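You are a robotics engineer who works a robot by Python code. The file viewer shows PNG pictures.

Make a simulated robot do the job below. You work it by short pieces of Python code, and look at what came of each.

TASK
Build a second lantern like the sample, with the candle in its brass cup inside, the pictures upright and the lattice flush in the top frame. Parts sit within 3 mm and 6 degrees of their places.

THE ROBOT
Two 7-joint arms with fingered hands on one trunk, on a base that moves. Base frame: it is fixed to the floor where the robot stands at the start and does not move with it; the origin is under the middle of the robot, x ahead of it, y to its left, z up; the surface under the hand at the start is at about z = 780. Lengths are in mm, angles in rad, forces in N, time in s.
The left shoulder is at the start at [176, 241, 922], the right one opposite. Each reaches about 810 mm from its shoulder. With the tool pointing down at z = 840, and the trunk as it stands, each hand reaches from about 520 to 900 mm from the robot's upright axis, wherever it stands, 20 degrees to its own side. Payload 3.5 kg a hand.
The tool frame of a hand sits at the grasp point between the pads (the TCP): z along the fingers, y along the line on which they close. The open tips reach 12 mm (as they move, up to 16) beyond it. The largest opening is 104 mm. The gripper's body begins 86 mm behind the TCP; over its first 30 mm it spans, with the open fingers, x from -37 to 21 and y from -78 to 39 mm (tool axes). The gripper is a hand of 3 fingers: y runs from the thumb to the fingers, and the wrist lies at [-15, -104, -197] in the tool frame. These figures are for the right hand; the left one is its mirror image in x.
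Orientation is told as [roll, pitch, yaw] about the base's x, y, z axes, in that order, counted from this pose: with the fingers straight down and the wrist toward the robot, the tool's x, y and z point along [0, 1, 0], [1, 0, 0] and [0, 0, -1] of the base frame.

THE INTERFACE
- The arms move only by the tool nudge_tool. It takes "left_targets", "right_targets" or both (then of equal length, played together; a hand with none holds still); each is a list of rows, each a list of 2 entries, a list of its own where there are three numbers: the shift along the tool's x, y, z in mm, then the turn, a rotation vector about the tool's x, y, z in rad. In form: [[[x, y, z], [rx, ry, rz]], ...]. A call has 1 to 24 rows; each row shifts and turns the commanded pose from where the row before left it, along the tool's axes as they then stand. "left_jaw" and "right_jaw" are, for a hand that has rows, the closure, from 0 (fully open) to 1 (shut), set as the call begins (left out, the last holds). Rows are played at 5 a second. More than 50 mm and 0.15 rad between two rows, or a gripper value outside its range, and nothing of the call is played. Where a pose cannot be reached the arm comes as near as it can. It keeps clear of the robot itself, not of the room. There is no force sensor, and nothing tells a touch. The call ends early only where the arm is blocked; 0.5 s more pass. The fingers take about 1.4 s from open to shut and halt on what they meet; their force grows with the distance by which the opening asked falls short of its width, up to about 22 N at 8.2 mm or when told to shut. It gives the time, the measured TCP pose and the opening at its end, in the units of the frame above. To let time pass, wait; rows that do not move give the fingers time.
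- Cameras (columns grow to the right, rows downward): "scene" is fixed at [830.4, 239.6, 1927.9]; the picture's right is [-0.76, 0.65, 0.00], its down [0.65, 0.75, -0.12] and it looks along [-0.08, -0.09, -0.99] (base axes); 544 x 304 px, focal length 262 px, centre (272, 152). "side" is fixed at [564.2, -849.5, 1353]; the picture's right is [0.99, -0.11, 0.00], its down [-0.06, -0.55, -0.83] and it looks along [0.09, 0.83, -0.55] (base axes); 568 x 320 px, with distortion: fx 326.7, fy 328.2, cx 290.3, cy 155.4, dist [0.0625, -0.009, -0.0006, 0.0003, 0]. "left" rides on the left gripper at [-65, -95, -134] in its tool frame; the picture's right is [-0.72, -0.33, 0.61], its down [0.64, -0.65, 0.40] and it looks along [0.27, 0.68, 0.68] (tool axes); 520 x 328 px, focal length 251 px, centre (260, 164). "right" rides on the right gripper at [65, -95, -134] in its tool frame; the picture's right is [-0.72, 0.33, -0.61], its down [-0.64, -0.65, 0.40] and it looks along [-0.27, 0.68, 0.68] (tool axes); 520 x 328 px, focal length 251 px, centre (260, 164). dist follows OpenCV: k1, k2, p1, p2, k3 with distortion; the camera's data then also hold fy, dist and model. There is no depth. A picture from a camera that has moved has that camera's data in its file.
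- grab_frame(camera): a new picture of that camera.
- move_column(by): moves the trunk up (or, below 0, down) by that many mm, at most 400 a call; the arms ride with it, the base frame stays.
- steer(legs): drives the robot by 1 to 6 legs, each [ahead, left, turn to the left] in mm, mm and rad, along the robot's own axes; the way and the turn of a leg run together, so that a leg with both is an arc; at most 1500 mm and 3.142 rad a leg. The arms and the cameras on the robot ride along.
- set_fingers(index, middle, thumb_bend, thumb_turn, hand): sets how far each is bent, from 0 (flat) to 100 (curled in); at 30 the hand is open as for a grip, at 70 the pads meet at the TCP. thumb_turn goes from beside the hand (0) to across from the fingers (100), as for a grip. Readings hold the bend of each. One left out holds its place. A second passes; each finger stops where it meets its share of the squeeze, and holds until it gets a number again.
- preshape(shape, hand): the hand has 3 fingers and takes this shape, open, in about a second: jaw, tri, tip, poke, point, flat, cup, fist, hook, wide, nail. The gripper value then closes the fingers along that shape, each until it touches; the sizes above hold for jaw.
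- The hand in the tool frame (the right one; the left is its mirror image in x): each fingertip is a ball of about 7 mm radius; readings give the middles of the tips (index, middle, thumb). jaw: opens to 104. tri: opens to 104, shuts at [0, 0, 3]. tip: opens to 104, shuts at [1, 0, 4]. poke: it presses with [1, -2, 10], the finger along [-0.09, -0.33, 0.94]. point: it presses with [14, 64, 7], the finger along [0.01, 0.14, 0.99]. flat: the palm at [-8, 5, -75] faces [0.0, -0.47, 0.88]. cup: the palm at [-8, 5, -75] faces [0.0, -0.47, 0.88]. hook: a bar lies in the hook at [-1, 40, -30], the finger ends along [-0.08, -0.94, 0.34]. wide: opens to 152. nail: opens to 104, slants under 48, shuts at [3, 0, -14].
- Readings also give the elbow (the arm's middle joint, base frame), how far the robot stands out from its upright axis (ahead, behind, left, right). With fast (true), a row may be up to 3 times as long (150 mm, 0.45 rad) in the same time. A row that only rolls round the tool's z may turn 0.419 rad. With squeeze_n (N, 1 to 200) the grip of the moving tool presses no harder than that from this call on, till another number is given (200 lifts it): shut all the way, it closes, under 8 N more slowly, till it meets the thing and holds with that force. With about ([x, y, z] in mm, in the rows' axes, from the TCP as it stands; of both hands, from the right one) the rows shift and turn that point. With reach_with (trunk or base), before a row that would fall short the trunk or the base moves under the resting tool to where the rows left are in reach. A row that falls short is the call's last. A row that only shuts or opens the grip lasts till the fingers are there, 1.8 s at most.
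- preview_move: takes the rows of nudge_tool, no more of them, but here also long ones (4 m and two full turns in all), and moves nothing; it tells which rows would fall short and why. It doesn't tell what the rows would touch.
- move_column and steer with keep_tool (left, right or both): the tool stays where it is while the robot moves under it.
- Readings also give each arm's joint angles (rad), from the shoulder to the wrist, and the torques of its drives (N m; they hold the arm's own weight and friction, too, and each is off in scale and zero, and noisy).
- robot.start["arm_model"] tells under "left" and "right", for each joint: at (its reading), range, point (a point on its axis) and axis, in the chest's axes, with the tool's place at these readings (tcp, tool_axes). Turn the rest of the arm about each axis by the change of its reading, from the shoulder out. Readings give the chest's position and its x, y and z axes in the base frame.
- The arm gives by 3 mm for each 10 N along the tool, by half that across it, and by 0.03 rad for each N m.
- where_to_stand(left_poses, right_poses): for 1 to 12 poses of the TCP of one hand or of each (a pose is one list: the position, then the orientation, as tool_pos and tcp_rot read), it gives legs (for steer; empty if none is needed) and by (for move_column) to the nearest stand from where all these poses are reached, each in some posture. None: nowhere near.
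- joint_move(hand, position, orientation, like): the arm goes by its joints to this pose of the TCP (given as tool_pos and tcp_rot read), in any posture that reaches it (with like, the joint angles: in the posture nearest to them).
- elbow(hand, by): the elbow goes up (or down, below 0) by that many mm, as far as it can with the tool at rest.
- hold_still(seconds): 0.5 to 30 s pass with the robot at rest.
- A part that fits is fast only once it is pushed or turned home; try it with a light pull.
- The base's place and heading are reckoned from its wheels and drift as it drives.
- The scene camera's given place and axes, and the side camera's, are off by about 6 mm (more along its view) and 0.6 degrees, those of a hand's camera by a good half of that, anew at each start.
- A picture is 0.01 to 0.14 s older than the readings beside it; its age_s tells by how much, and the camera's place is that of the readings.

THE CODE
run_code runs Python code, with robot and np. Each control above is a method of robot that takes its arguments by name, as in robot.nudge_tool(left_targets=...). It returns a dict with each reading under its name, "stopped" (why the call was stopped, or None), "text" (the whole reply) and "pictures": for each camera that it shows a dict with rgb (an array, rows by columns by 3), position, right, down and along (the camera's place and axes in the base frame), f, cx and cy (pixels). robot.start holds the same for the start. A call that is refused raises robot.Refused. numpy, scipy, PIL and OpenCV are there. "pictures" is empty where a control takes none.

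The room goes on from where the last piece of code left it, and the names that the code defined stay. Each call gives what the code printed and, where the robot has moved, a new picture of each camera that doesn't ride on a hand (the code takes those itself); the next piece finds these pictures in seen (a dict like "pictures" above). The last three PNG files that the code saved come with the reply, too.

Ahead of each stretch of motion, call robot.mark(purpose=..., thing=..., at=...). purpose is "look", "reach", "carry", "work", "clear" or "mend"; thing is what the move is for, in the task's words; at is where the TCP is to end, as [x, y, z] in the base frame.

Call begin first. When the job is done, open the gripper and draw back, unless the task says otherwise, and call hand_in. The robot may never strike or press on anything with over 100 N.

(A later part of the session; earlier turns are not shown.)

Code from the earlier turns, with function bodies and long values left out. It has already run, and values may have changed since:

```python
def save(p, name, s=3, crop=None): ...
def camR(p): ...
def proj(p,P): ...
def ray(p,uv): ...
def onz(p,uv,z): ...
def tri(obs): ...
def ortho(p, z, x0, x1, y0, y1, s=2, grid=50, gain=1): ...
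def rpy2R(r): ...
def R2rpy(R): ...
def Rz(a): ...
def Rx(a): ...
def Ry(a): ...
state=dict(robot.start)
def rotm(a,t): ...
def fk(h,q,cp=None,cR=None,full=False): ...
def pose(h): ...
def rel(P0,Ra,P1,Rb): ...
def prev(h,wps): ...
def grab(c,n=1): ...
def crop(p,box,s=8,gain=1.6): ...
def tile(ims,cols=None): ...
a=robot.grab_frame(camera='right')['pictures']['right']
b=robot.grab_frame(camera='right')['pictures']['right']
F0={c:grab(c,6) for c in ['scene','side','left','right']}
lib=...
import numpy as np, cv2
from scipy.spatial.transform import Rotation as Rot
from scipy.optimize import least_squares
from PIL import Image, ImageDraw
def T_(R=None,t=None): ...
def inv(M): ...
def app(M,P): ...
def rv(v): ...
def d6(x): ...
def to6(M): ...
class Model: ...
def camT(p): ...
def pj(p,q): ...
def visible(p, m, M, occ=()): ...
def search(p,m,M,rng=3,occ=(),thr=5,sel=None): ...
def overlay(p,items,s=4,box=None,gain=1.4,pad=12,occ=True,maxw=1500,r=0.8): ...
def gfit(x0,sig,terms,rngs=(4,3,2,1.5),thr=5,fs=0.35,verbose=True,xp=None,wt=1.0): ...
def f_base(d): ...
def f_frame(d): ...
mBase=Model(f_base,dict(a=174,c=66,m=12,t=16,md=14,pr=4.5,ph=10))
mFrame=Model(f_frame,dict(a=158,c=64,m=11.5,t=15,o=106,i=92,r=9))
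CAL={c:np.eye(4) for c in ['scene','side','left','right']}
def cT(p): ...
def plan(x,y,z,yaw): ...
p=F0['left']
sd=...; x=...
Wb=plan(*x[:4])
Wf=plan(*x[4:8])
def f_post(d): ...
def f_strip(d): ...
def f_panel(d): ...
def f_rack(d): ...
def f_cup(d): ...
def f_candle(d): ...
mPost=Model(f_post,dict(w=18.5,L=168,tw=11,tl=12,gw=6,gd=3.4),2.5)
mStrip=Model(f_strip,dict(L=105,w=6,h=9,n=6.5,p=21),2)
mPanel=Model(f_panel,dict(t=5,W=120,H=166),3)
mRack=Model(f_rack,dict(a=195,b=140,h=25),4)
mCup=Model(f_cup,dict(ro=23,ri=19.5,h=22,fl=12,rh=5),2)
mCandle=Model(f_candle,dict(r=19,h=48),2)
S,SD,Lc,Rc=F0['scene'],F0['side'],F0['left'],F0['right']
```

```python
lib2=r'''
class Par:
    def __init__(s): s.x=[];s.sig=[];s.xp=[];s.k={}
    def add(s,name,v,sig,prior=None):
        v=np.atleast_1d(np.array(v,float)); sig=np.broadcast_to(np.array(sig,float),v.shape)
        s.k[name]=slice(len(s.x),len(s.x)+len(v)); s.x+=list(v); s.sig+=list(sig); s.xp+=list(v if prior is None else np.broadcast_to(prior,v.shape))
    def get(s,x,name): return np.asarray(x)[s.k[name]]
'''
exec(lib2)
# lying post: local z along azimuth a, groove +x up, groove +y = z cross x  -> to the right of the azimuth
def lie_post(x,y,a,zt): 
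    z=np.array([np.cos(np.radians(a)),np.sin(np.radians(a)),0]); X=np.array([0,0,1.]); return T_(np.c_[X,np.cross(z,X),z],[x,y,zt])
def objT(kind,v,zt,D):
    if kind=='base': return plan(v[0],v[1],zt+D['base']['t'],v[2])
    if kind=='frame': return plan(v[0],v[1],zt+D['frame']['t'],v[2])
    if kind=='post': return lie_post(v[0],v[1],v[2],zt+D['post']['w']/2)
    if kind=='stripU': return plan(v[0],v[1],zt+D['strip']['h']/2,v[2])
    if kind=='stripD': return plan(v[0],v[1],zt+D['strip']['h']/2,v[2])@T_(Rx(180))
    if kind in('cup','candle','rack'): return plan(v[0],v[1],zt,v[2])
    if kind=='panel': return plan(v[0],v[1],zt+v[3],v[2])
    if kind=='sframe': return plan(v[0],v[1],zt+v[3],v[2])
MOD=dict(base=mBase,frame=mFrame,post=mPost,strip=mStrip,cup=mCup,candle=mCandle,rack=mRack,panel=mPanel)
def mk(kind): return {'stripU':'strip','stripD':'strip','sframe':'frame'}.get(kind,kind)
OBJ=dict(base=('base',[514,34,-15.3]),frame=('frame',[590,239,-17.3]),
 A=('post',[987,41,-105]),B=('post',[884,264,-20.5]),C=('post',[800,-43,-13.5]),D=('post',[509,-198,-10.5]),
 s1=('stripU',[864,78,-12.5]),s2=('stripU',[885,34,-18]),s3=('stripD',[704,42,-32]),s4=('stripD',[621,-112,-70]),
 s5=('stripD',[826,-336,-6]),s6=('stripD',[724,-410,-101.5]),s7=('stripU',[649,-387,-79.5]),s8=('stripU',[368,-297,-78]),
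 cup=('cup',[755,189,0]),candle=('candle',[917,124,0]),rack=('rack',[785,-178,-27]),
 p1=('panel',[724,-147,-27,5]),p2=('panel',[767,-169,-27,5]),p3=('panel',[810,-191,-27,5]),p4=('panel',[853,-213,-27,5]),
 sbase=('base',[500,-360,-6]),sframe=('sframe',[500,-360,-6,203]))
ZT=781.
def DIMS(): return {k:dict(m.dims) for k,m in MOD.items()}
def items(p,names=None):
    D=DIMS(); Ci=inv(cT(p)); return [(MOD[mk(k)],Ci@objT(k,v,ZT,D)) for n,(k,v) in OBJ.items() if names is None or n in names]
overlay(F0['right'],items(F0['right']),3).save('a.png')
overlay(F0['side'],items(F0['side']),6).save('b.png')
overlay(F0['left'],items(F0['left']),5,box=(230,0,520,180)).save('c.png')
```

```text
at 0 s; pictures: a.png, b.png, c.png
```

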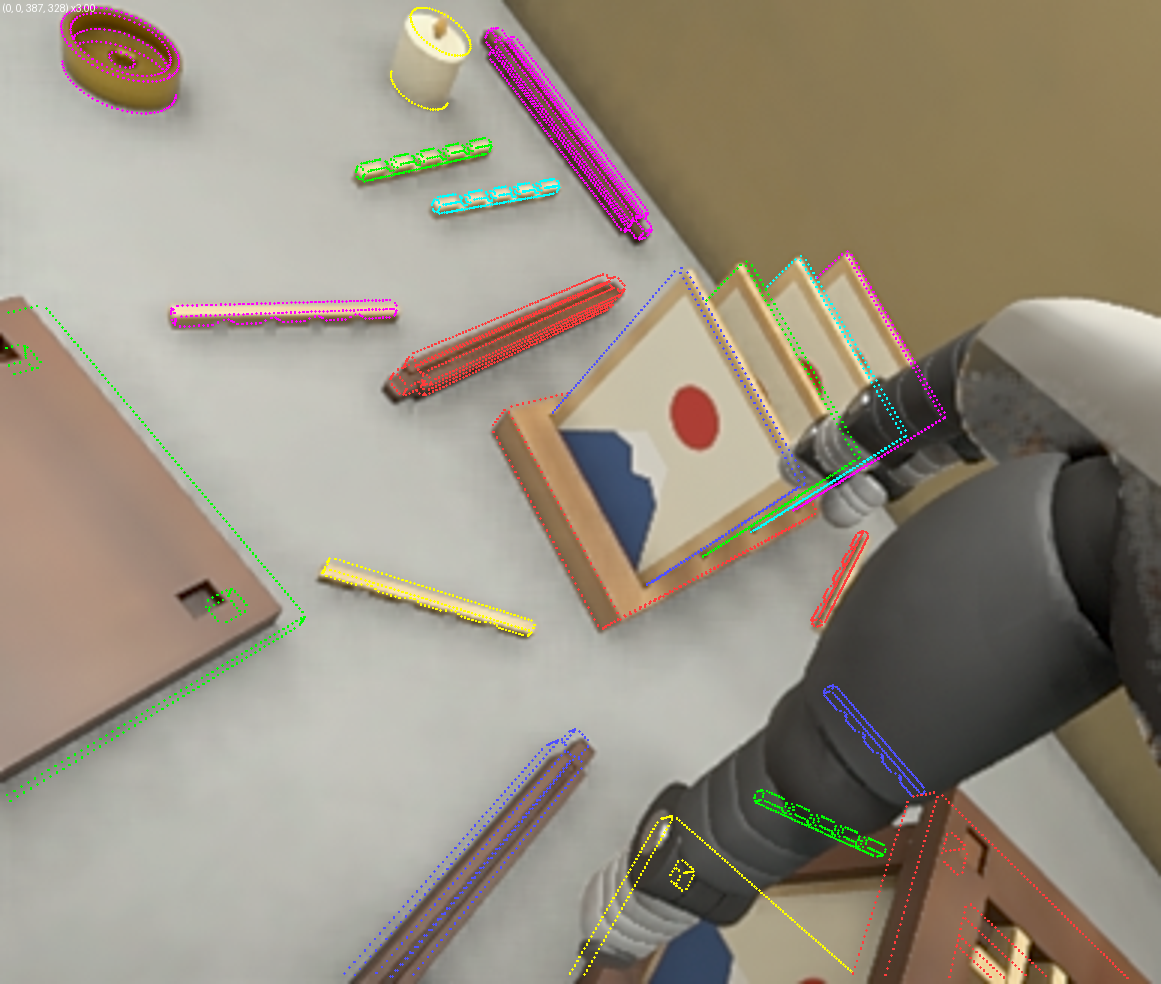

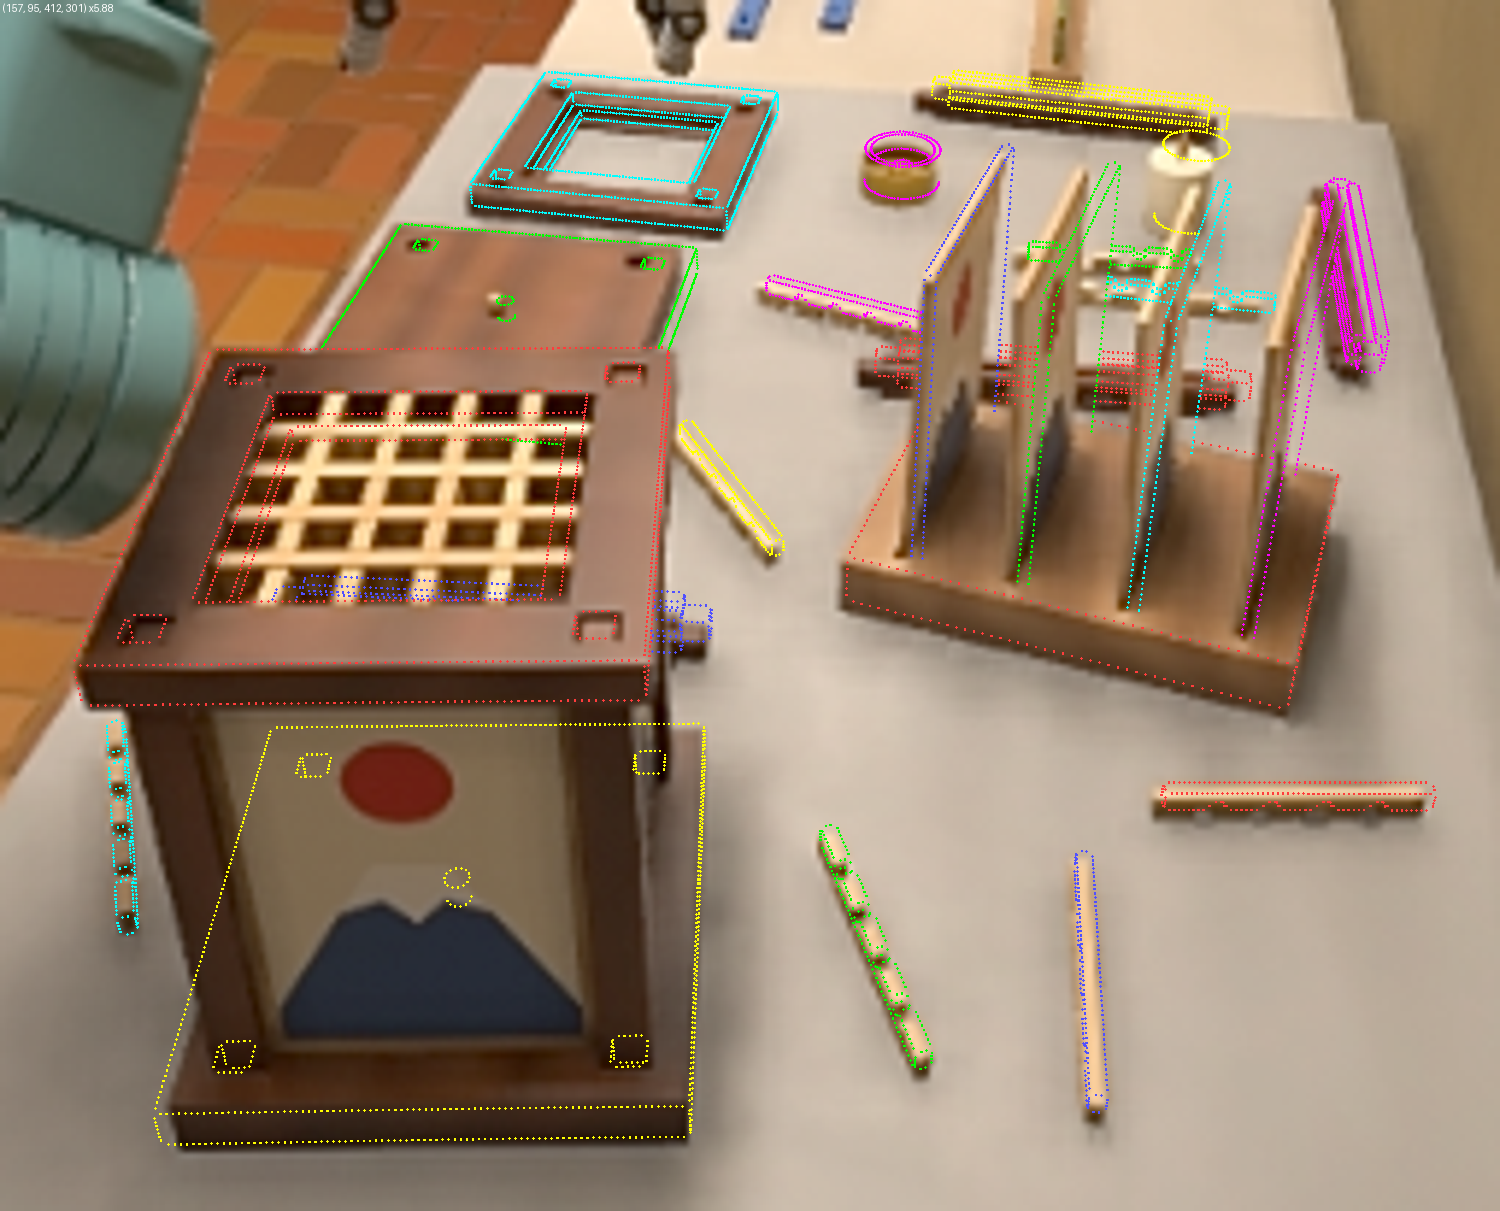

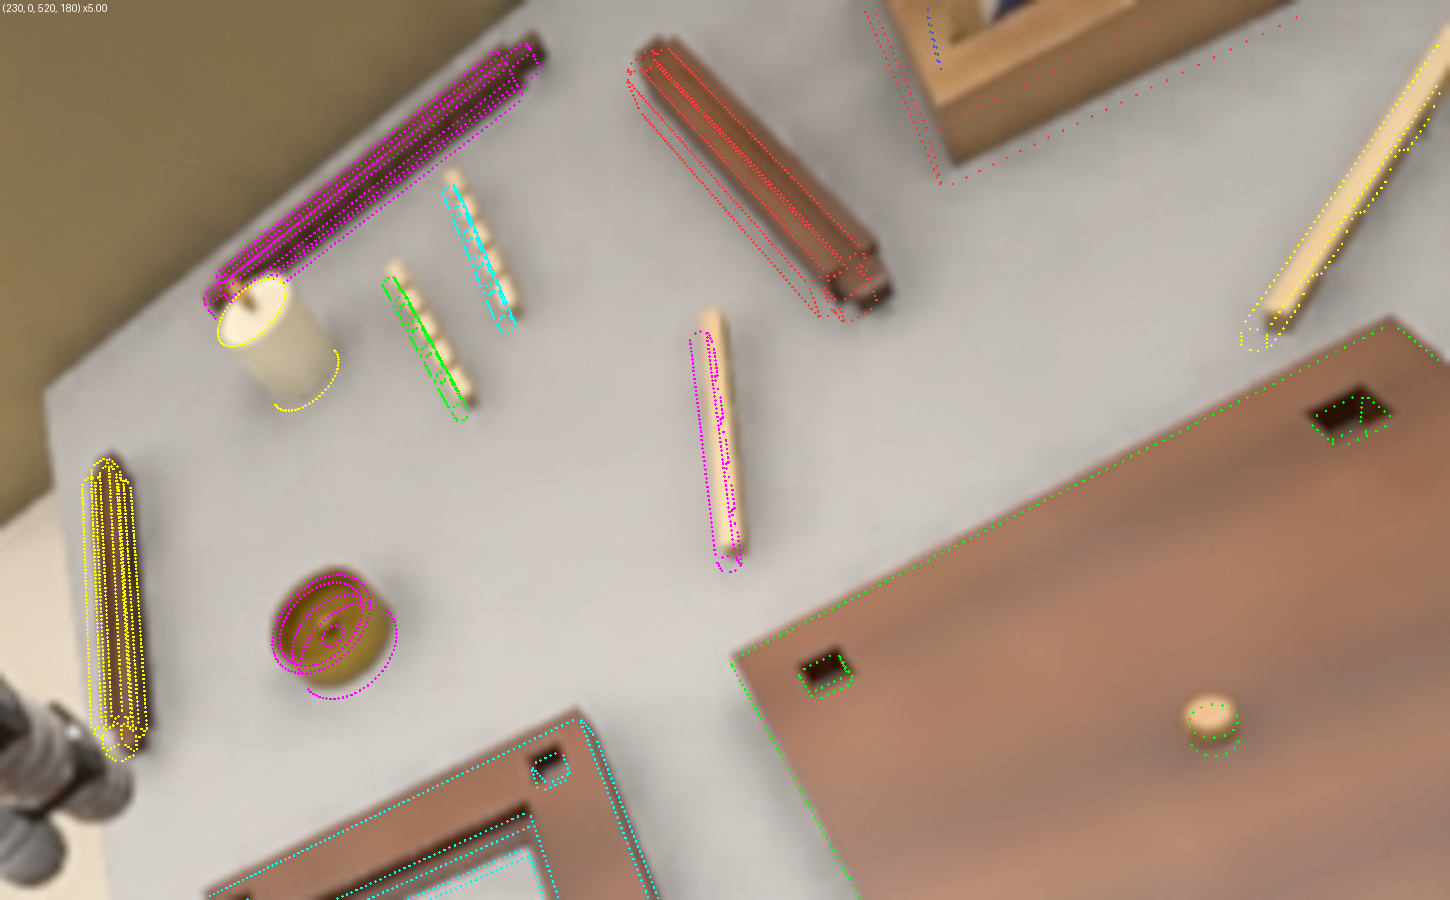

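```python
L3=lambda u,v:('left',u/3,v/3); R6=lambda u,v:('right',u/6,v/6); S4=lambda u,v:('side',150+u/4,70+v/4); C5=lambda u,v:('scene',160+u/5,v/5)
PT=dict(bFL=(16,[L3(1130,393),R6(40,595),S4(491,268),C5(643,640)]),bFR=(16,[L3(1524,190),R6(565,1217),C5(560,468)]),bNL=(16,[L3(1303,712),S4(296,253),C5(814,565)]),
mFL=(16,[L3(1184,401),S4(462,277),C5(652,607)]),mFR=(16,[L3(1498,246),R6(402,1197),C5(590,480)]),mNL=(16,[L3(1330,640),S4(311,266),C5(783,547)]),peg=(None,[L3(1415,429),S4(364,301),C5(686,511)]),
fFL=(15,[L3(813,536),S4(554,169),C5(723,864)]),fFR=(15,[L3(1037,427),S4(520,251),C5(648,702)]),fNR=(15,[L3(1145,697),S4(347,232),C5(815,631)]),fNL=(15,[L3(848,778),S4(397,157),C5(888,793)]),
cup=(None,[L3(884,371),R6(243,85),S4(638,208),C5(586,826)]),candle=(None,[L3(845,185),R6(872,78),S4(831,209),C5(392,887)]),
s1n=(9,[L3(969,237),R6(715,345),C5(464,775)]),s1f=(9,[L3(926,158),R6(980,288),C5(358,832)]),s2n=(9,[L3(997,183),R6(870,410),C5(417,759)]),s2f=(9,[L3(961,103),R6(1117,370),C5(304,805)]),
s3n=(9,[L3(1130,326),R6(345,622),S4(546,297),C5(580,650)]),s3f=(9,[L3(1117,187),R6(797,620),C5(467,664)]),s4l=(9,[L3(1459,187),R6(648,1140),C5(533,495)]),s4r=(9,[R6(1070,1252),S4(552,474),C5(433,444)]),
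s5n=(9,[S4(812,640),C5(198,399)]),s5f=(9,[S4(996,640),C5(100,461)]),s6l=(9,[S4(762,686),C5(213,349)]),s6r=(9,[S4(772,854),C5(163,254)]),s7l=(9,[S4(590,670),C5(310,304)]),s7r=(9,[S4(655,822),C5(222,235)]),
rNLb=(0,[L3(1263,98),R6(985,865)]),rNLt=(None,[L3(1252,62),R6(1020,820)]),rNRt=(None,[R6(1243,1213),S4(600,484)]),rNRb=(0,[R6(1203,1263),S4(600,514)]),
p1l=(None,[R6(1378,541),S4(708,207),C5(356,525)]),p2l=(None,[R6(1480,528),S4(765,216)]),p1r=(None,[S4(660,291),C5(323,378)]),
sc=(None,[('side',160+893/8,140+120/8),C5(343,183),('right',955/3,790/3)]))
cams=['scene','side','left','right']
X0=np.array([tri([(F0[c],(u,v)) for c,u,v in o])[0] for h,o in PT.values()])
def rs(x):
    r=[]; Ci={}
    for i,c in enumerate(cams):
        d=x[6*i:6*i+6]; Ci[c]=inv(camT(F0[c])@d6(d)); r+=list(d/([4,4,6,.4,.4,.4] if i<2 else [2,2,3,.25,.25,.25]))
    zt=x[24]; r.append((zt-780)/3); X=x[25:].reshape(-1,3)
    for P,(h,o) in zip(X,PT.values()):
        if h is not None: r.append((P[2]-zt-h)/1)
        for c,u,v in o: r+=list((pj(F0[c],app(Ci[c],P))-[u,v])/.5)
    return np.array(r)
s=least_squares(rs,np.r_[np.zeros(24),780,X0.ravel()],loss='soft_l1')
print(s.x[:24].reshape(4,6),s.x[24],np.std(s.fun))
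for i,c in enumerate(cams): CAL[c]=d6(s.x[6*i:6*i+6])
XP=dict(zip(PT,s.x[25:].reshape(-1,3))); ZT=s.x[24]
for k,v in XP.items(): print(k,v)
```

```text
[[ 0.23 -1.65 -0.05  0.08 -0.06 -0.19]
 [-0.46 -0.95 -1.78  0.26  0.3  -0.05]
 [-0.31  1.18  2.96 -0.05 -0.14  0.47]
 [ 0.52  0.49  1.83  0.2   0.09 -0.09]] 782.5534249216481 0.7789505480770231
bFL [617.11  97.99 800.97]
bFR [572.65 -65.75 800.04]
bNL [454.04 144.34 798.8 ]
mFL [593.42  84.03 801.39]
mFR [558.28 -40.13 800.6 ]
mNL [469.54 118.18 799.82]
peg [512.94  40.12 812.47]
fFL [690.57 292.02 797.13]
fFR [644.59 142.15 794.77]
fNR [492.22 188.46 796.6 ]
fNL [542.25 338.84 797.49]
cup [757.74 190.07 801.5 ]
candle [914.56 123.01 825.97]
s1n [808.85  87.23 791.19]
s1f [912.91  63.72 791.79]
s2n [831.37  48.21 791.27]
s2f [933.15  15.5  791.53]
s3n [660.17  68.68 790.6 ]
s3f [747.36  10.12 791.21]
s4l [600.6  -64.7  790.55]
s4r [ 640.64 -162.18  791.54]
s5n [ 773.33 -330.03  791.72]
s5f [ 878.24 -341.42  791.9 ]
s6l [ 735.69 -359.99  791.52]
s6r [ 714.59 -463.25  791.24]
s7l [ 641.84 -337.4   791.31]
s7r [ 660.85 -439.94  791.61]
rNLb [729.35 -74.35 782.31]
rNLt [731.51 -74.43 807.66]
rNRt [ 673.52 -194.05  806.72]
rNRb [ 667.63 -197.5   782.64]
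p1l [751.66 -97.25 954.26]
p2l [ 785.32 -114.15  954.81]
p1r [ 699.42 -200.39  954.55]
sc [ 591.3  -294.03  988.3 ]
at 0 s; pictures: none, as the robot has not moved
```

```python
def mid_ang(a,b):
    a,b=XP[a],XP[b]; m=(a+b)/2; return [m[0],m[1],np.degrees(np.arctan2(b[1]-a[1],b[0]-a[0]))]
for n,(a,b) in dict(s1=('s1n','s1f'),s2=('s2n','s2f'),s3=('s3n','s3f'),s4=('s4l','s4r'),s5=('s5n','s5f'),s6=('s6l','s6r'),s7=('s7l','s7r')).items(): OBJ[n]=(OBJ[n][0],mid_ang(a,b))
OBJ['base']=('base',[513,39.5,-15.4]); OBJ['frame']=('frame',[591.5,240.3,-17.3]); OBJ['cup']=('cup',[757.7,190,0]); OBJ['candle']=('candle',[914.6,123,0])
mBase.dims.update(t=18,a=170,c=64.3,md=16);mFrame.dims.update(t=14,a=157.5,c=64.3);mCup.dims.update(h=19,fl=10);mCandle.dims.update(h=43.5,r=18);mPanel.dims.update(W=117)
for i in range(4): OBJ['p%d'%(i+1)]=('panel',[725.5+41*i*.892,-148.8-41*i*.452+0,-26.9,6])
for i in range(4): OBJ['p%d'%(i+1)]=('panel',[725.5+46*i*.892,-148.8-46*i*.452+0,-26.9,6])
for m in MOD.values(): m.build()
def handmask(p,tips=None):
    h=p['cam']; m=np.zeros(p['rgb'].shape[:2],np.uint8); fx=(lambda u:u) if h=='right' else (lambda u:520-u)
    cv2.fillPoly(m,[np.array([(fx(u),v) for u,v in [(316,108),(338,94),(372,100),(420,112),(520,128),(520,328),(408,328),(380,280),(368,232),(335,240),(300,200),(312,150)]],np.int32)],1)
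    tips=np.array(state[h+'_fingertips'] if tips is None else tips); Ci=inv(cT(p))@T_(p['tp'][1],p['tp'][0])
    uv=pj(p,app(Ci,tips))
    for k,(b,r0,r1) in enumerate([((322,125),15,11),((322,142),14,11),((325,195),46,14)]):
        b=np.array([fx(b[0]),b[1]],float)
        for t in np.linspace(0,1,25): cv2.circle(m,tuple(int(a) for a in b*(1-t)+uv[k]*t),int(r0*(1-t)+r1*t+(5 if k==2 else 2)),1,-1)
    return m>0
for h in('left','right'): F0[h]['mask']=handmask(F0[h])
def bundle(pics,free,dims={},cal=(),pnoise=True,zt=0,osig=5,rngs=(3,2,1.5,1.5),occl=True,verbose=True,thr=5):
    """pics: [(pic,names)]"""
    global ZT
    P=Par(); P.add('zt',ZT,zt)
    for n in free:
        k,v=OBJ[n]; P.add(n,v,[osig,osig,0 if k in('cup','candle') else 3]+[3]*(len(v)-3))
    for k,ds in dims.items():
        for d in ds: P.add((k,d),MOD[k].dims[d],1.0)
    for c in cal: P.add(c,to6(CAL[c]),[4,4,6,.4,.4,.4] if c in('scene','side') else [2,2,3,.25,.25,.25],prior=0)
    for i,(p,_) in enumerate(pics):
        if pnoise and p['cam'] in('left','right'): P.add(('n',i),p.get('dn',np.zeros(6)),[.3]*3+[.06]*3,prior=0)
        p['cT0']=camT(p)
    def terms(x):
        D=DIMS(); dd={}
        for k,ds in dims.items(): dd[k]={d:P.get(x,(k,d))[0] for d in ds}; D[k].update(dd[k])
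        z=P.get(x,'zt')[0]; W={n:objT(k,P.get(x,n) if n in P.k else v,z,D) for n,(k,v) in OBJ.items()}; out=[]
        for i,(p,names) in enumerate(pics):
            C=p['cT0']@(d6(P.get(x,p['cam'])) if p['cam'] in P.k else CAL[p['cam']])
            if ('n',i) in P.k: C=C@d6(P.get(x,('n',i)))
            if 'drift' in p: C=p['drift']@C
            Ci=inv(C); its={n:(MOD[mk(OBJ[n][0])],Ci@W[n]) for n in OBJ}
            for n in names: out.append((p,its[n][0],its[n][1],dd.get(mk(OBJ[n][0])),[its[o] for o in its if o!=n and OBJ[o][0] in('panel','rack','sframe','candle','base')] if occl else ()))
        return out
    x,sd=gfit(P.x,P.sig,terms,rngs=rngs,xp=P.xp,verbose=verbose,thr=thr)
    ZT=P.get(x,'zt')[0]
    for n in free: OBJ[n]=(OBJ[n][0],list(P.get(x,n)))
    for c in cal: CAL[c]=d6(P.get(x,c))
    for i,(p,_) in enumerate(pics):
        if ('n',i) in P.k: p['dn']=P.get(x,('n',i))
    if verbose:
        for k in P.k:
            if not(isinstance(k,tuple) and k[0]=='n' and verbose<2): print(k,P.get(x,k),P.get(sd,k))
import time; t0=time.time()
vis0=[(F0['left'],['base','frame','A','B','C','s1','s2','s3','s4','cup','candle','rack']),(F0['right'],['base','A','C','D','s1','s2','s3','s4','cup','candle','rack','p1','p2','p3','p4','sframe']),
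(F0['side'],['frame','B','s3','s5','s6','s7','s8','cup','rack','p1','p2','p3','p4','sframe']),(F0['scene'],['base','frame','A','B','C','D','s1','s2','s3','s4','s6','s7','rack'])]
bundle(vis0,[n for n in OBJ if n!='sbase'],rngs=(4,3,2),pnoise=False,verbose=False); print(time.time()-t0)
overlay(F0['right'],items(F0['right']),4).save('a.png')
overlay(F0['side'],items(F0['side']),6).save('b.png')
overlay(F0['left'],items(F0['left']),5,box=(230,0,520,270)).save('c.png')
```

```text
7.871155500411987
at 0 s; pictures: a.png, b.png, c.png
```

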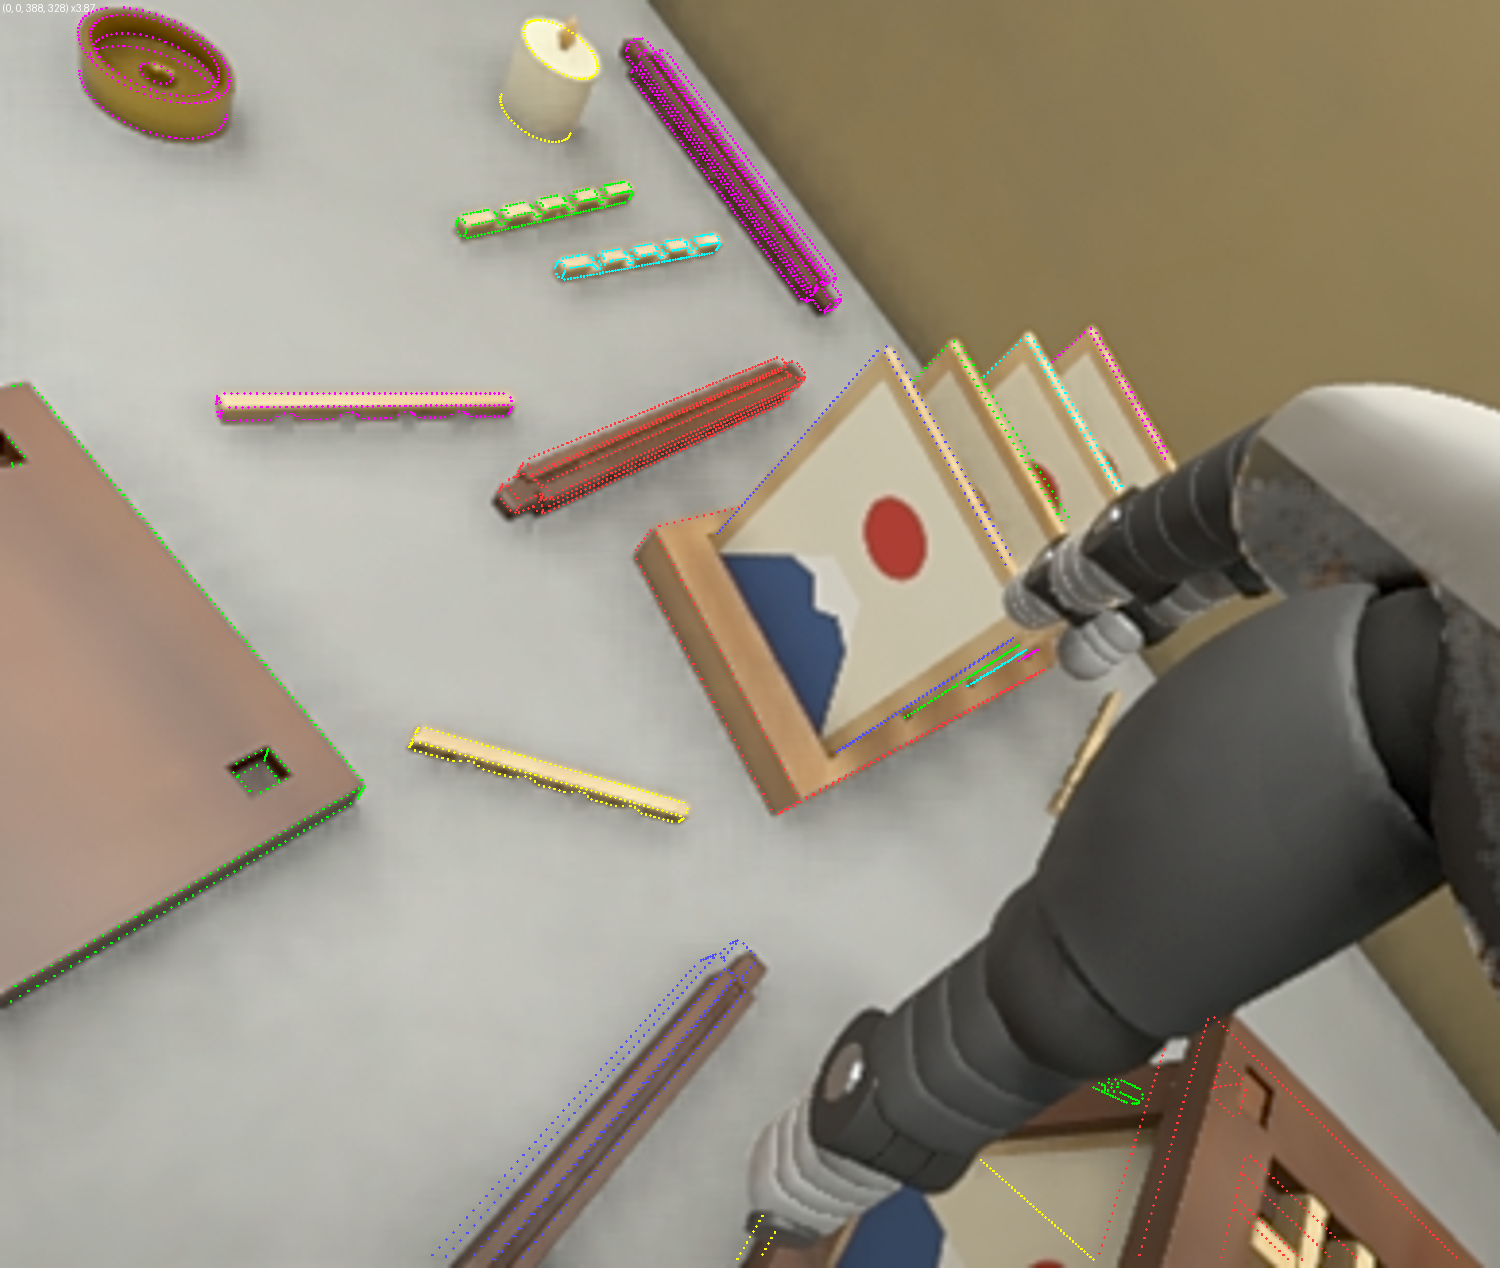

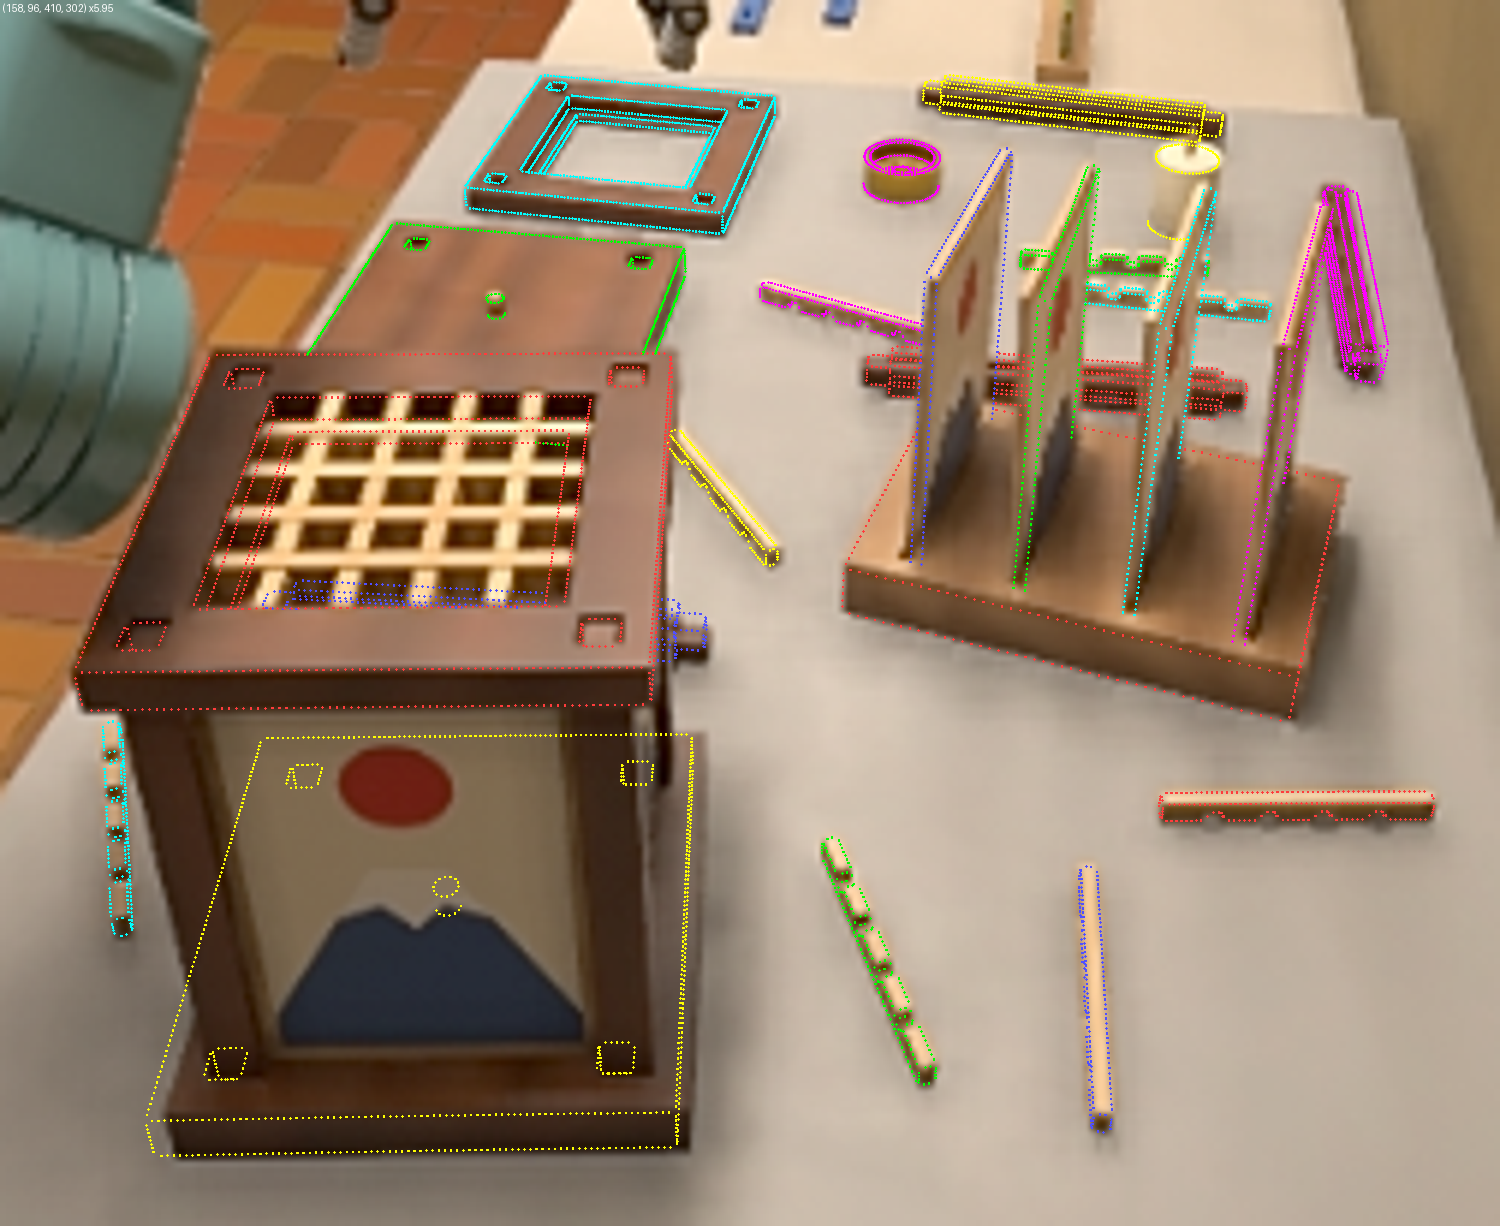

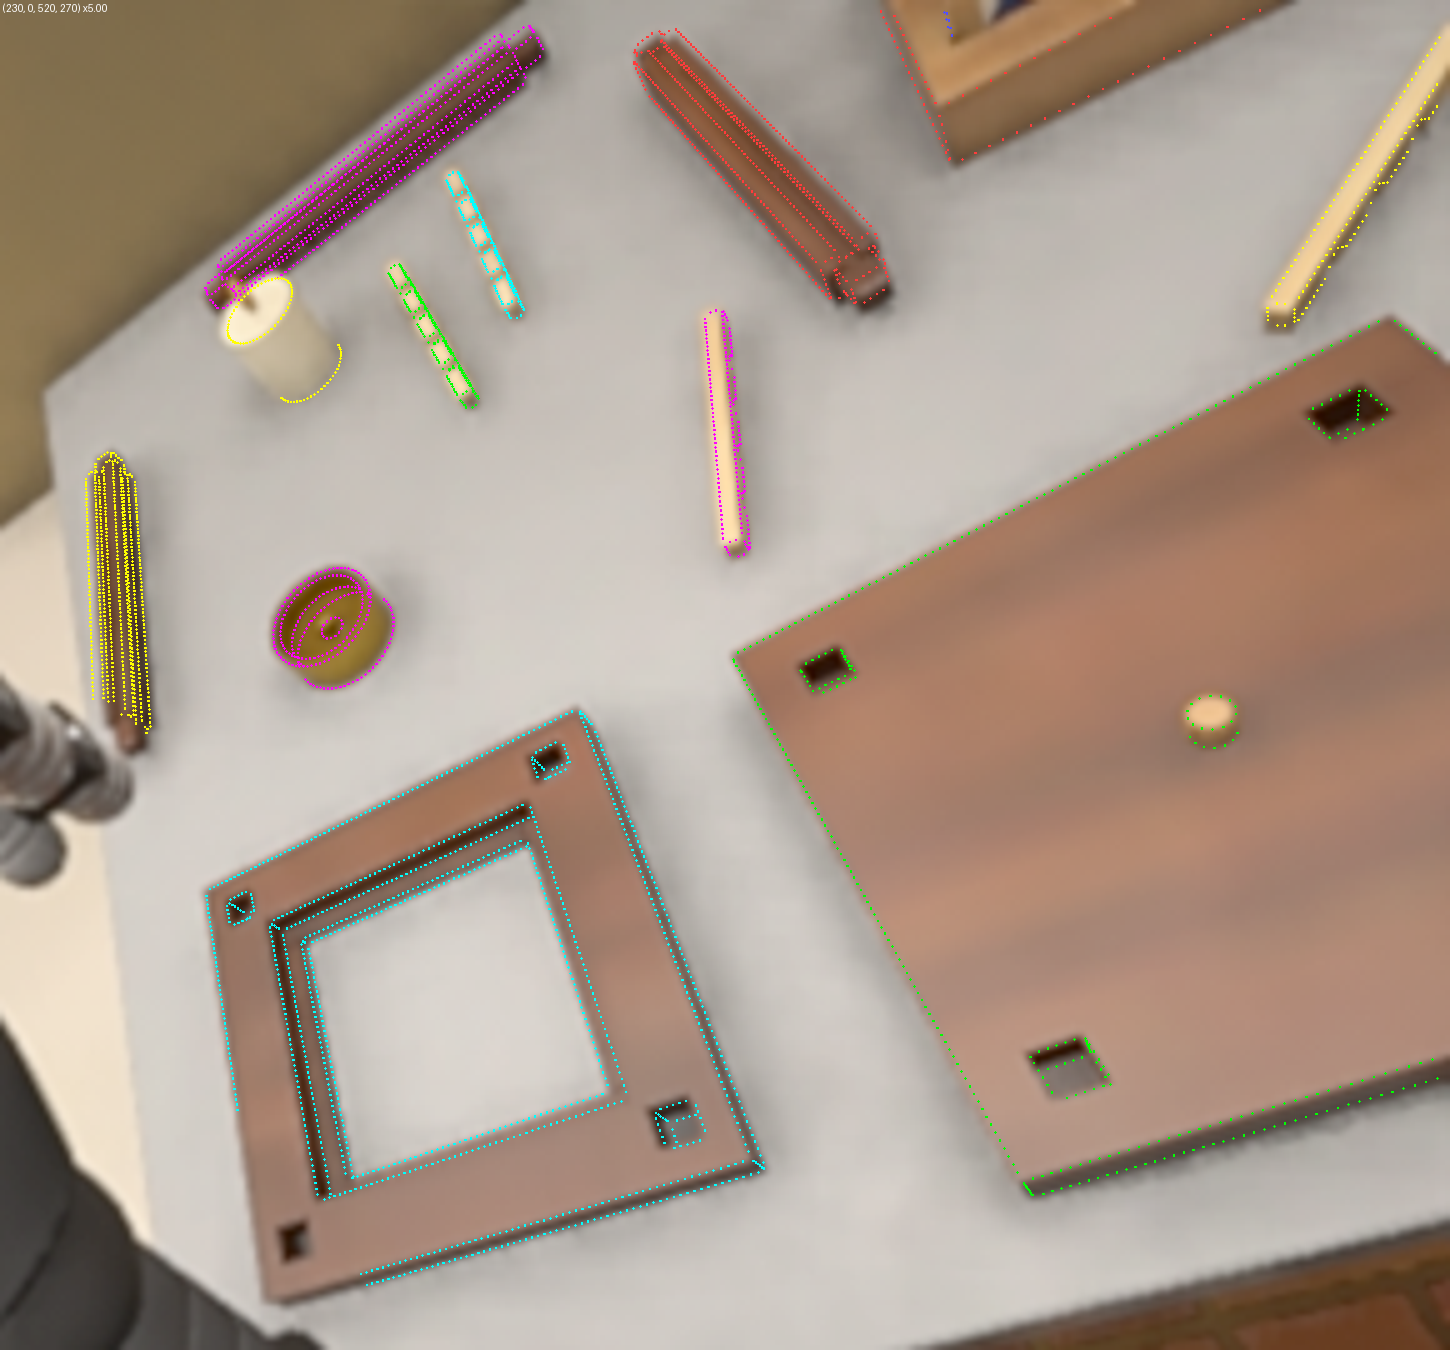

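```python
lib3=r'''
MODE={'m':'all'}
def search(p,m,M,rng=3,occ=(),thr=5,sel=None):
    ok,uv=visible(p,m,M,occ); allv=ok.copy(); uva=uv
    if sel is not None: ok=ok&sel
    idx=np.where(ok)[0]; E=(idx[:0],np.zeros((0,2)),np.zeros((0,2)),np.zeros(0))
    if len(idx)==0: return E
    q=app(M,m.P[idx]); uv=uv[idx]; t=pj(p,app(M,m.P[idx]+m.D[idx]))-uv; L=np.linalg.norm(t,axis=1); t/=L[:,None]+1e-9; n=np.c_[-t[:,1],t[:,0]]
    Mi=inv(M); dn=np.c_[n,0*L]*q[:,2:3]/p['f']*.4
    hp=m.hides(Mi[:3,3],app(Mi,(q+dn)*3),eps=-.01); hm=m.hides(Mi[:3,3],app(Mi,(q-dn)*3),eps=-.01)
    sil=hp!=hm; n=np.where((hp&~hm)[:,None],-n,n)
    mode=MODE['m'] if MODE['m']!='auto' else ('sil' if rng>2.01 else 'all')
    if mode in('sil','silg'): idx,uv,n,t,L,sil=idx[sil],uv[sil],n[sil],t[sil],L[sil],sil[sil]
    if len(idx)==0: return E
    if 'fl' not in p: p['fl']=p['rgb'].astype(np.float32)
    ss=np.arange(-rng-1,rng+1.01,.25); prof=0
    for k in(-.8,0,.8):
        X=(uv[:,None,:]+ss[None,:,None]*n[:,None,:]+k*t[:,None,:]-.5).astype(np.float32)
        prof=prof+cv2.remap(p['fl'],X[...,0],X[...,1],cv2.INTER_CUBIC,borderMode=cv2.BORDER_REPLICATE)/3
    d=prof[:,4:]-prof[:,:-4]; g=np.linalg.norm(d,axis=2)/1.732; s2=ss[2:-2]
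    if mode=='sil': g=np.clip(d[...,2]*1.0-d[...,0]*.45,0,None)*1.5    # wood (low blue) to grey table
    pk=(g[:,1:-1]>=g[:,:-2])&(g[:,1:-1]>=g[:,2:]); sc=np.where(pk,(g[:,1:-1] if mode=='sil' else np.sqrt(g[:,1:-1]))*np.exp(-.5*(s2[1:-1]/(rng*(.9 if mode=='sil' else .6)))**2),0)
    j=sc.argmax(1)+1; r=np.arange(len(idx)); a,b,c=g[r,j-1],g[r,j],g[r,j+1]
    off=s2[j]+.25*np.clip(.5*(a-c)/(a-2*b+c-1e-9),-1,1); good=(sc.max(1)>0)&(b>thr)
    w=np.sqrt(np.clip(b/25,0,1)*np.clip(L*m.step/1.5,0,1))
    if mode=='all':   # down-weight edges crowded by a parallel one
        ia=np.where(allv)[0]; dd=uva[ia][None]-uv[:,None]; dN=np.abs((dd*n[:,None]).sum(2)); dT=np.abs((dd*t[:,None]).sum(2))
        par=np.abs(m.D[idx]@m.D[ia].T)>.9; near=par&(dT<np.maximum(L*m.step*.6,.5)[:,None])&(dN>.15)
        dm=np.where(near,dN,9).min(1); w=w*np.where(dm<2.2,np.where(sil,.6,.15),1)
    return idx[good],(uv+off[:,None]*n)[good],n[good],w[good]
'''
exec(lib3)
mPost.dims.update(w=16,gd=3,gw=5.5,tw=10.5,L=170);mPost.build()
OBJ['D']=('post',[507,-203,-10.5]);OBJ['sframe']=('sframe',[505,-362,-6,204]);OBJ['sbase']=('base',[505,-362,-6])
MODE['m']='sil'
vs=[(p,[n for n in ns if n[0] not in'p' and n!='sframe']) for p,ns in vis0]
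fre=[n for n in OBJ if n[0]!='p' and n not in('sbase','sframe')]
bundle(vs,fre,rngs=(5,3,3),pnoise=False,verbose=False)
MODE['m']='auto'
bundle(vis0,[n for n in OBJ if n!='sbase'],dims=dict(base=['a','c','m','t','pr','ph'],frame=['a','c','m','t','o','i','r'],post=['w','L','tw','tl'],strip=['L','w','h','p'],cup=['ro','ri','h'],candle=['r','h'],panel=['W','H','t'],rack=['a','b','h']),cal=cams,zt=2,rngs=(2,1.5,1.5),pnoise=False)
overlay(F0['right'],items(F0['right']),4).save('a.png')
```

```text
fit 386:0.11 1027:0.10 587:0.35 628:0.41 456:0.26 188:0.12 188:0.16 181:0.20 136:0.12 239:0.38 87:0.21 78:0.08 232:0.07 618:0.25 594:0.21 304:0.16 196:0.13 196:0.15 183:0.08 184:0.08 203:0.20 89:0.13 191:0.15 189:0.24 102:0.35 95:0.26 68:0.20 212:0.10 1087:0.14 608:0.49 166:0.18 187:0.22 181:0.34 199:0.17 196:0.36 223:0.24 233:0.12 222:0.63 217:0.42 216:0.39 220:0.59 1056:0.24 688:0.11 1157:0.23 622:0.33 602:0.17 470:0.15 488:0.23 205:0.20 204:0.18 173:0.20 181:0.22 182:0.09 200:0.29 228:0.17
zt [783.33] [1.29]
base [513.28  38.43 -15.5 ] [0.95 0.89 0.12]
frame [592.41 239.27 -17.51] [1.09 0.99 0.13]
A [ 981.62   40.7  -105.63] [1.16 1.13 0.24]
B [878.79 259.79 -19.71] [1.31 1.16 0.28]
C [795.23 -43.96 -13.46] [0.97 0.92 0.13]
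D [ 508.41 -201.26  -11.21] [0.99 0.94 0.16]
s1 [859.83  75.54 -12.31] [1.08 1.   0.25]
s2 [881.1   32.06 -17.46] [1.09 1.   0.27]
s3 [702.71  39.27 -33.84] [0.95 0.89 0.2 ]
s4 [ 619.77 -112.75  -68.48] [0.9  0.89 0.17]
s5 [ 822.08 -337.09   -5.55] [1.18 1.12 0.6 ]
s6 [ 722.7  -411.17 -101.66] [1.12 1.28 0.38]
s7 [ 649.01 -386.92  -79.75] [1.07 1.18 0.4 ]
s8 [ 369.8  -288.92  -79.  ] [1.18 1.49 0.47]
cup [757.84 189.13   0.  ] [1.08 1.02 0.  ]
candle [914.78 123.98   0.  ] [1.23 1.1  0.  ]
rack [ 784.7  -179.57  -27.13] [0.94 0.93 0.15]
p1 [ 723.16 -147.84  -26.91    8.14] [0.97 0.91 0.4  0.97]
p2 [ 761.04 -166.92  -24.84    5.02] [0.98 0.95 0.42 0.99]
p3 [ 805.26 -189.28  -26.08    5.05] [1.   0.98 0.41 0.97]
p4 [ 847.8  -211.65  -26.28    6.21] [1.06 1.04 0.46 0.98]
sframe [ 504.3  -361.4    -6.59  206.96] [1.06 1.07 0.14 0.55]
('base', 'a') [169.23] [0.33]
('base', 'c') [63.77] [0.15]
('base', 'm') [12.25] [0.17]
('base', 't') [21.86] [0.31]
('base', 'pr') [4.1] [0.18]
('base', 'ph') [10.11] [0.52]
('frame', 'a') [158.31] [0.3]
('frame', 'c') [63.5] [0.16]
('frame', 'm') [12.27] [0.23]
('frame', 't') [15.01] [0.15]
('frame', 'o') [106.4] [0.26]
('frame', 'i') [92.06] [0.27]
('frame', 'r') [10.19] [0.24]
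('post', 'w') [17.34] [0.09]
('post', 'L') [168.98] [0.51]
('post', 'tw') [11.07] [0.25]
('post', 'tl') [12.75] [0.29]
('strip', 'L') [105.35] [0.4]
('strip', 'w') [6.13] [0.09]
('strip', 'h') [10.8] [0.19]
('strip', 'p') [21.85] [0.18]
('cup', 'ro') [23.48] [0.17]
('cup', 'ri') [20.25] [0.22]
('cup', 'h') [20.14] [0.49]
('candle', 'r') [19.13] [0.23]
('candle', 'h') [43.83] [0.42]
('panel', 'W') [116.38] [0.39]
('panel', 'H') [166.21] [0.84]
('panel', 't') [3.71] [0.49]
('rack', 'a') [197.22] [0.5]
('rack', 'b') [139.25] [0.35]
('rack', 'h') [28.4] [0.23]
scene [ 0.31 -1.25  5.74  0.17 -0.   -0.22] [3.21 2.97 2.21 0.15 0.16 0.11]
side [-1.46 -1.35  0.19  0.33  0.29  0.33] [1.77 1.44 1.81 0.05 0.1  0.08]
left [ 0.37 -1.63  2.25 -0.25 -0.16  0.37] [1.16 1.07 1.28 0.08 0.07 0.08]
right [ 1.54  0.86  2.69  0.36 -0.09  0.04] [1.11 0.98 1.23 0.09 0.09 0.08]
at 0 s; pictures: a.png
```

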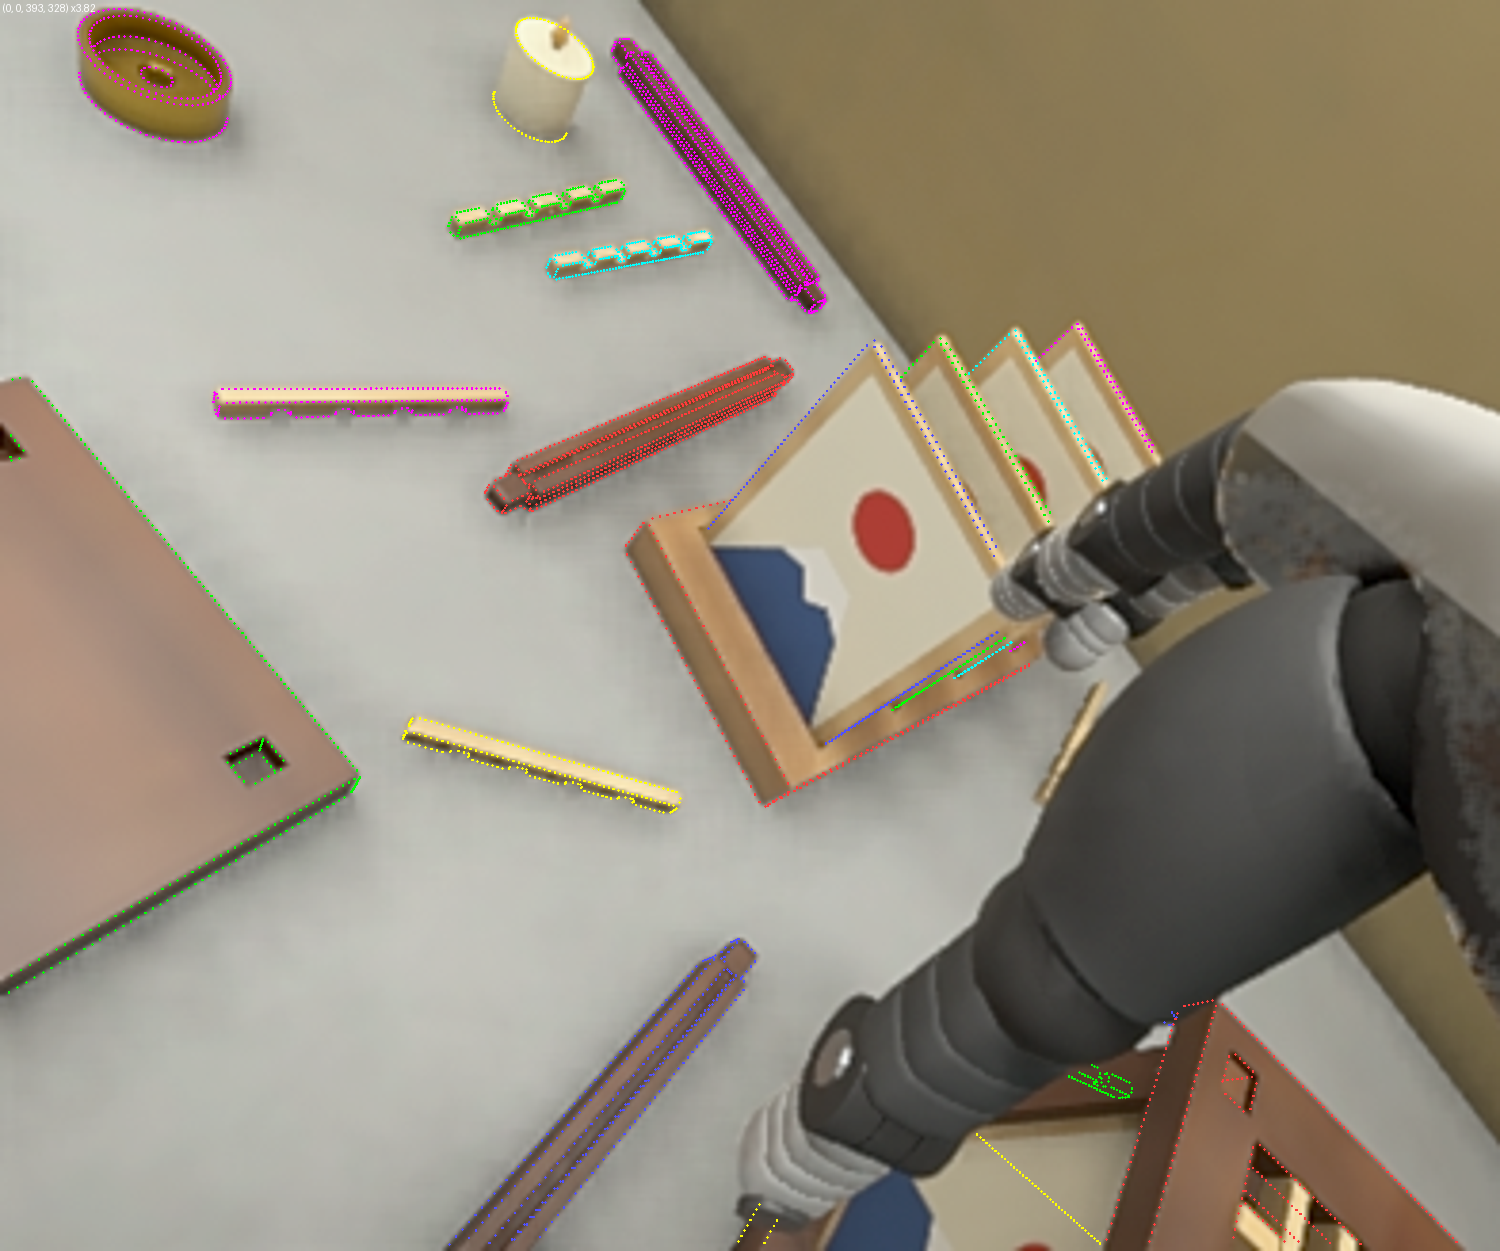

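```python
def cray(p,uv):
    d=ray({**p,'right':cT(p)[:3,0],'down':cT(p)[:3,1],'along':cT(p)[:3,2]},uv); return cT(p)[:3,3],d
def hit(p,uv,ax,val):
    c,d=cray(p,uv); return c+d*(val-c[ax])/d[ax]
def plane_view(p,O,U,V,w,h,s=2,gain=1.5,grid=50):
    a=(np.arange(int(w*s))+.5)/s; b=h-(np.arange(int(h*s))+.5)/s; A,B=np.meshgrid(a,b)
    P=np.array(O,float)+A[...,None]*np.array(U)+B[...,None]*np.array(V); uv=pj(p,app(inv(cT(p)),P)).astype(np.float32)-.5
    im=cv2.remap(p['rgb'],uv[...,0],uv[...,1],cv2.INTER_CUBIC); im=Image.fromarray((255*(im/255.)**(1/gain)).astype(np.uint8)); d=ImageDraw.Draw(im,'RGBA')
    if grid:
        for k in range(0,int(w),grid): d.line([(k*s,0),(k*s,im.height)],fill=(0,255,255,70)); d.text((k*s+2,2),str(k),fill=(0,255,255))
        for k in range(0,int(h),grid): d.line([(0,(h-k)*s),(im.width,(h-k)*s)],fill=(0,255,255,70)); d.text((2,(h-k)*s-10),str(k),fill=(0,255,255))
    return im
plane_view(F0['side'],[0,0,500],[1,0,0],[0,0,1],700,850,1.4).save('a.png')
crop(F0['scene'],(230,0,450,170),6,1.3).save('b.png')
crop(F0['side'],(140,0,300,130),8,1.6).save('c.png')
```

```text
at 0 s; pictures: a.png, b.png, c.png
```

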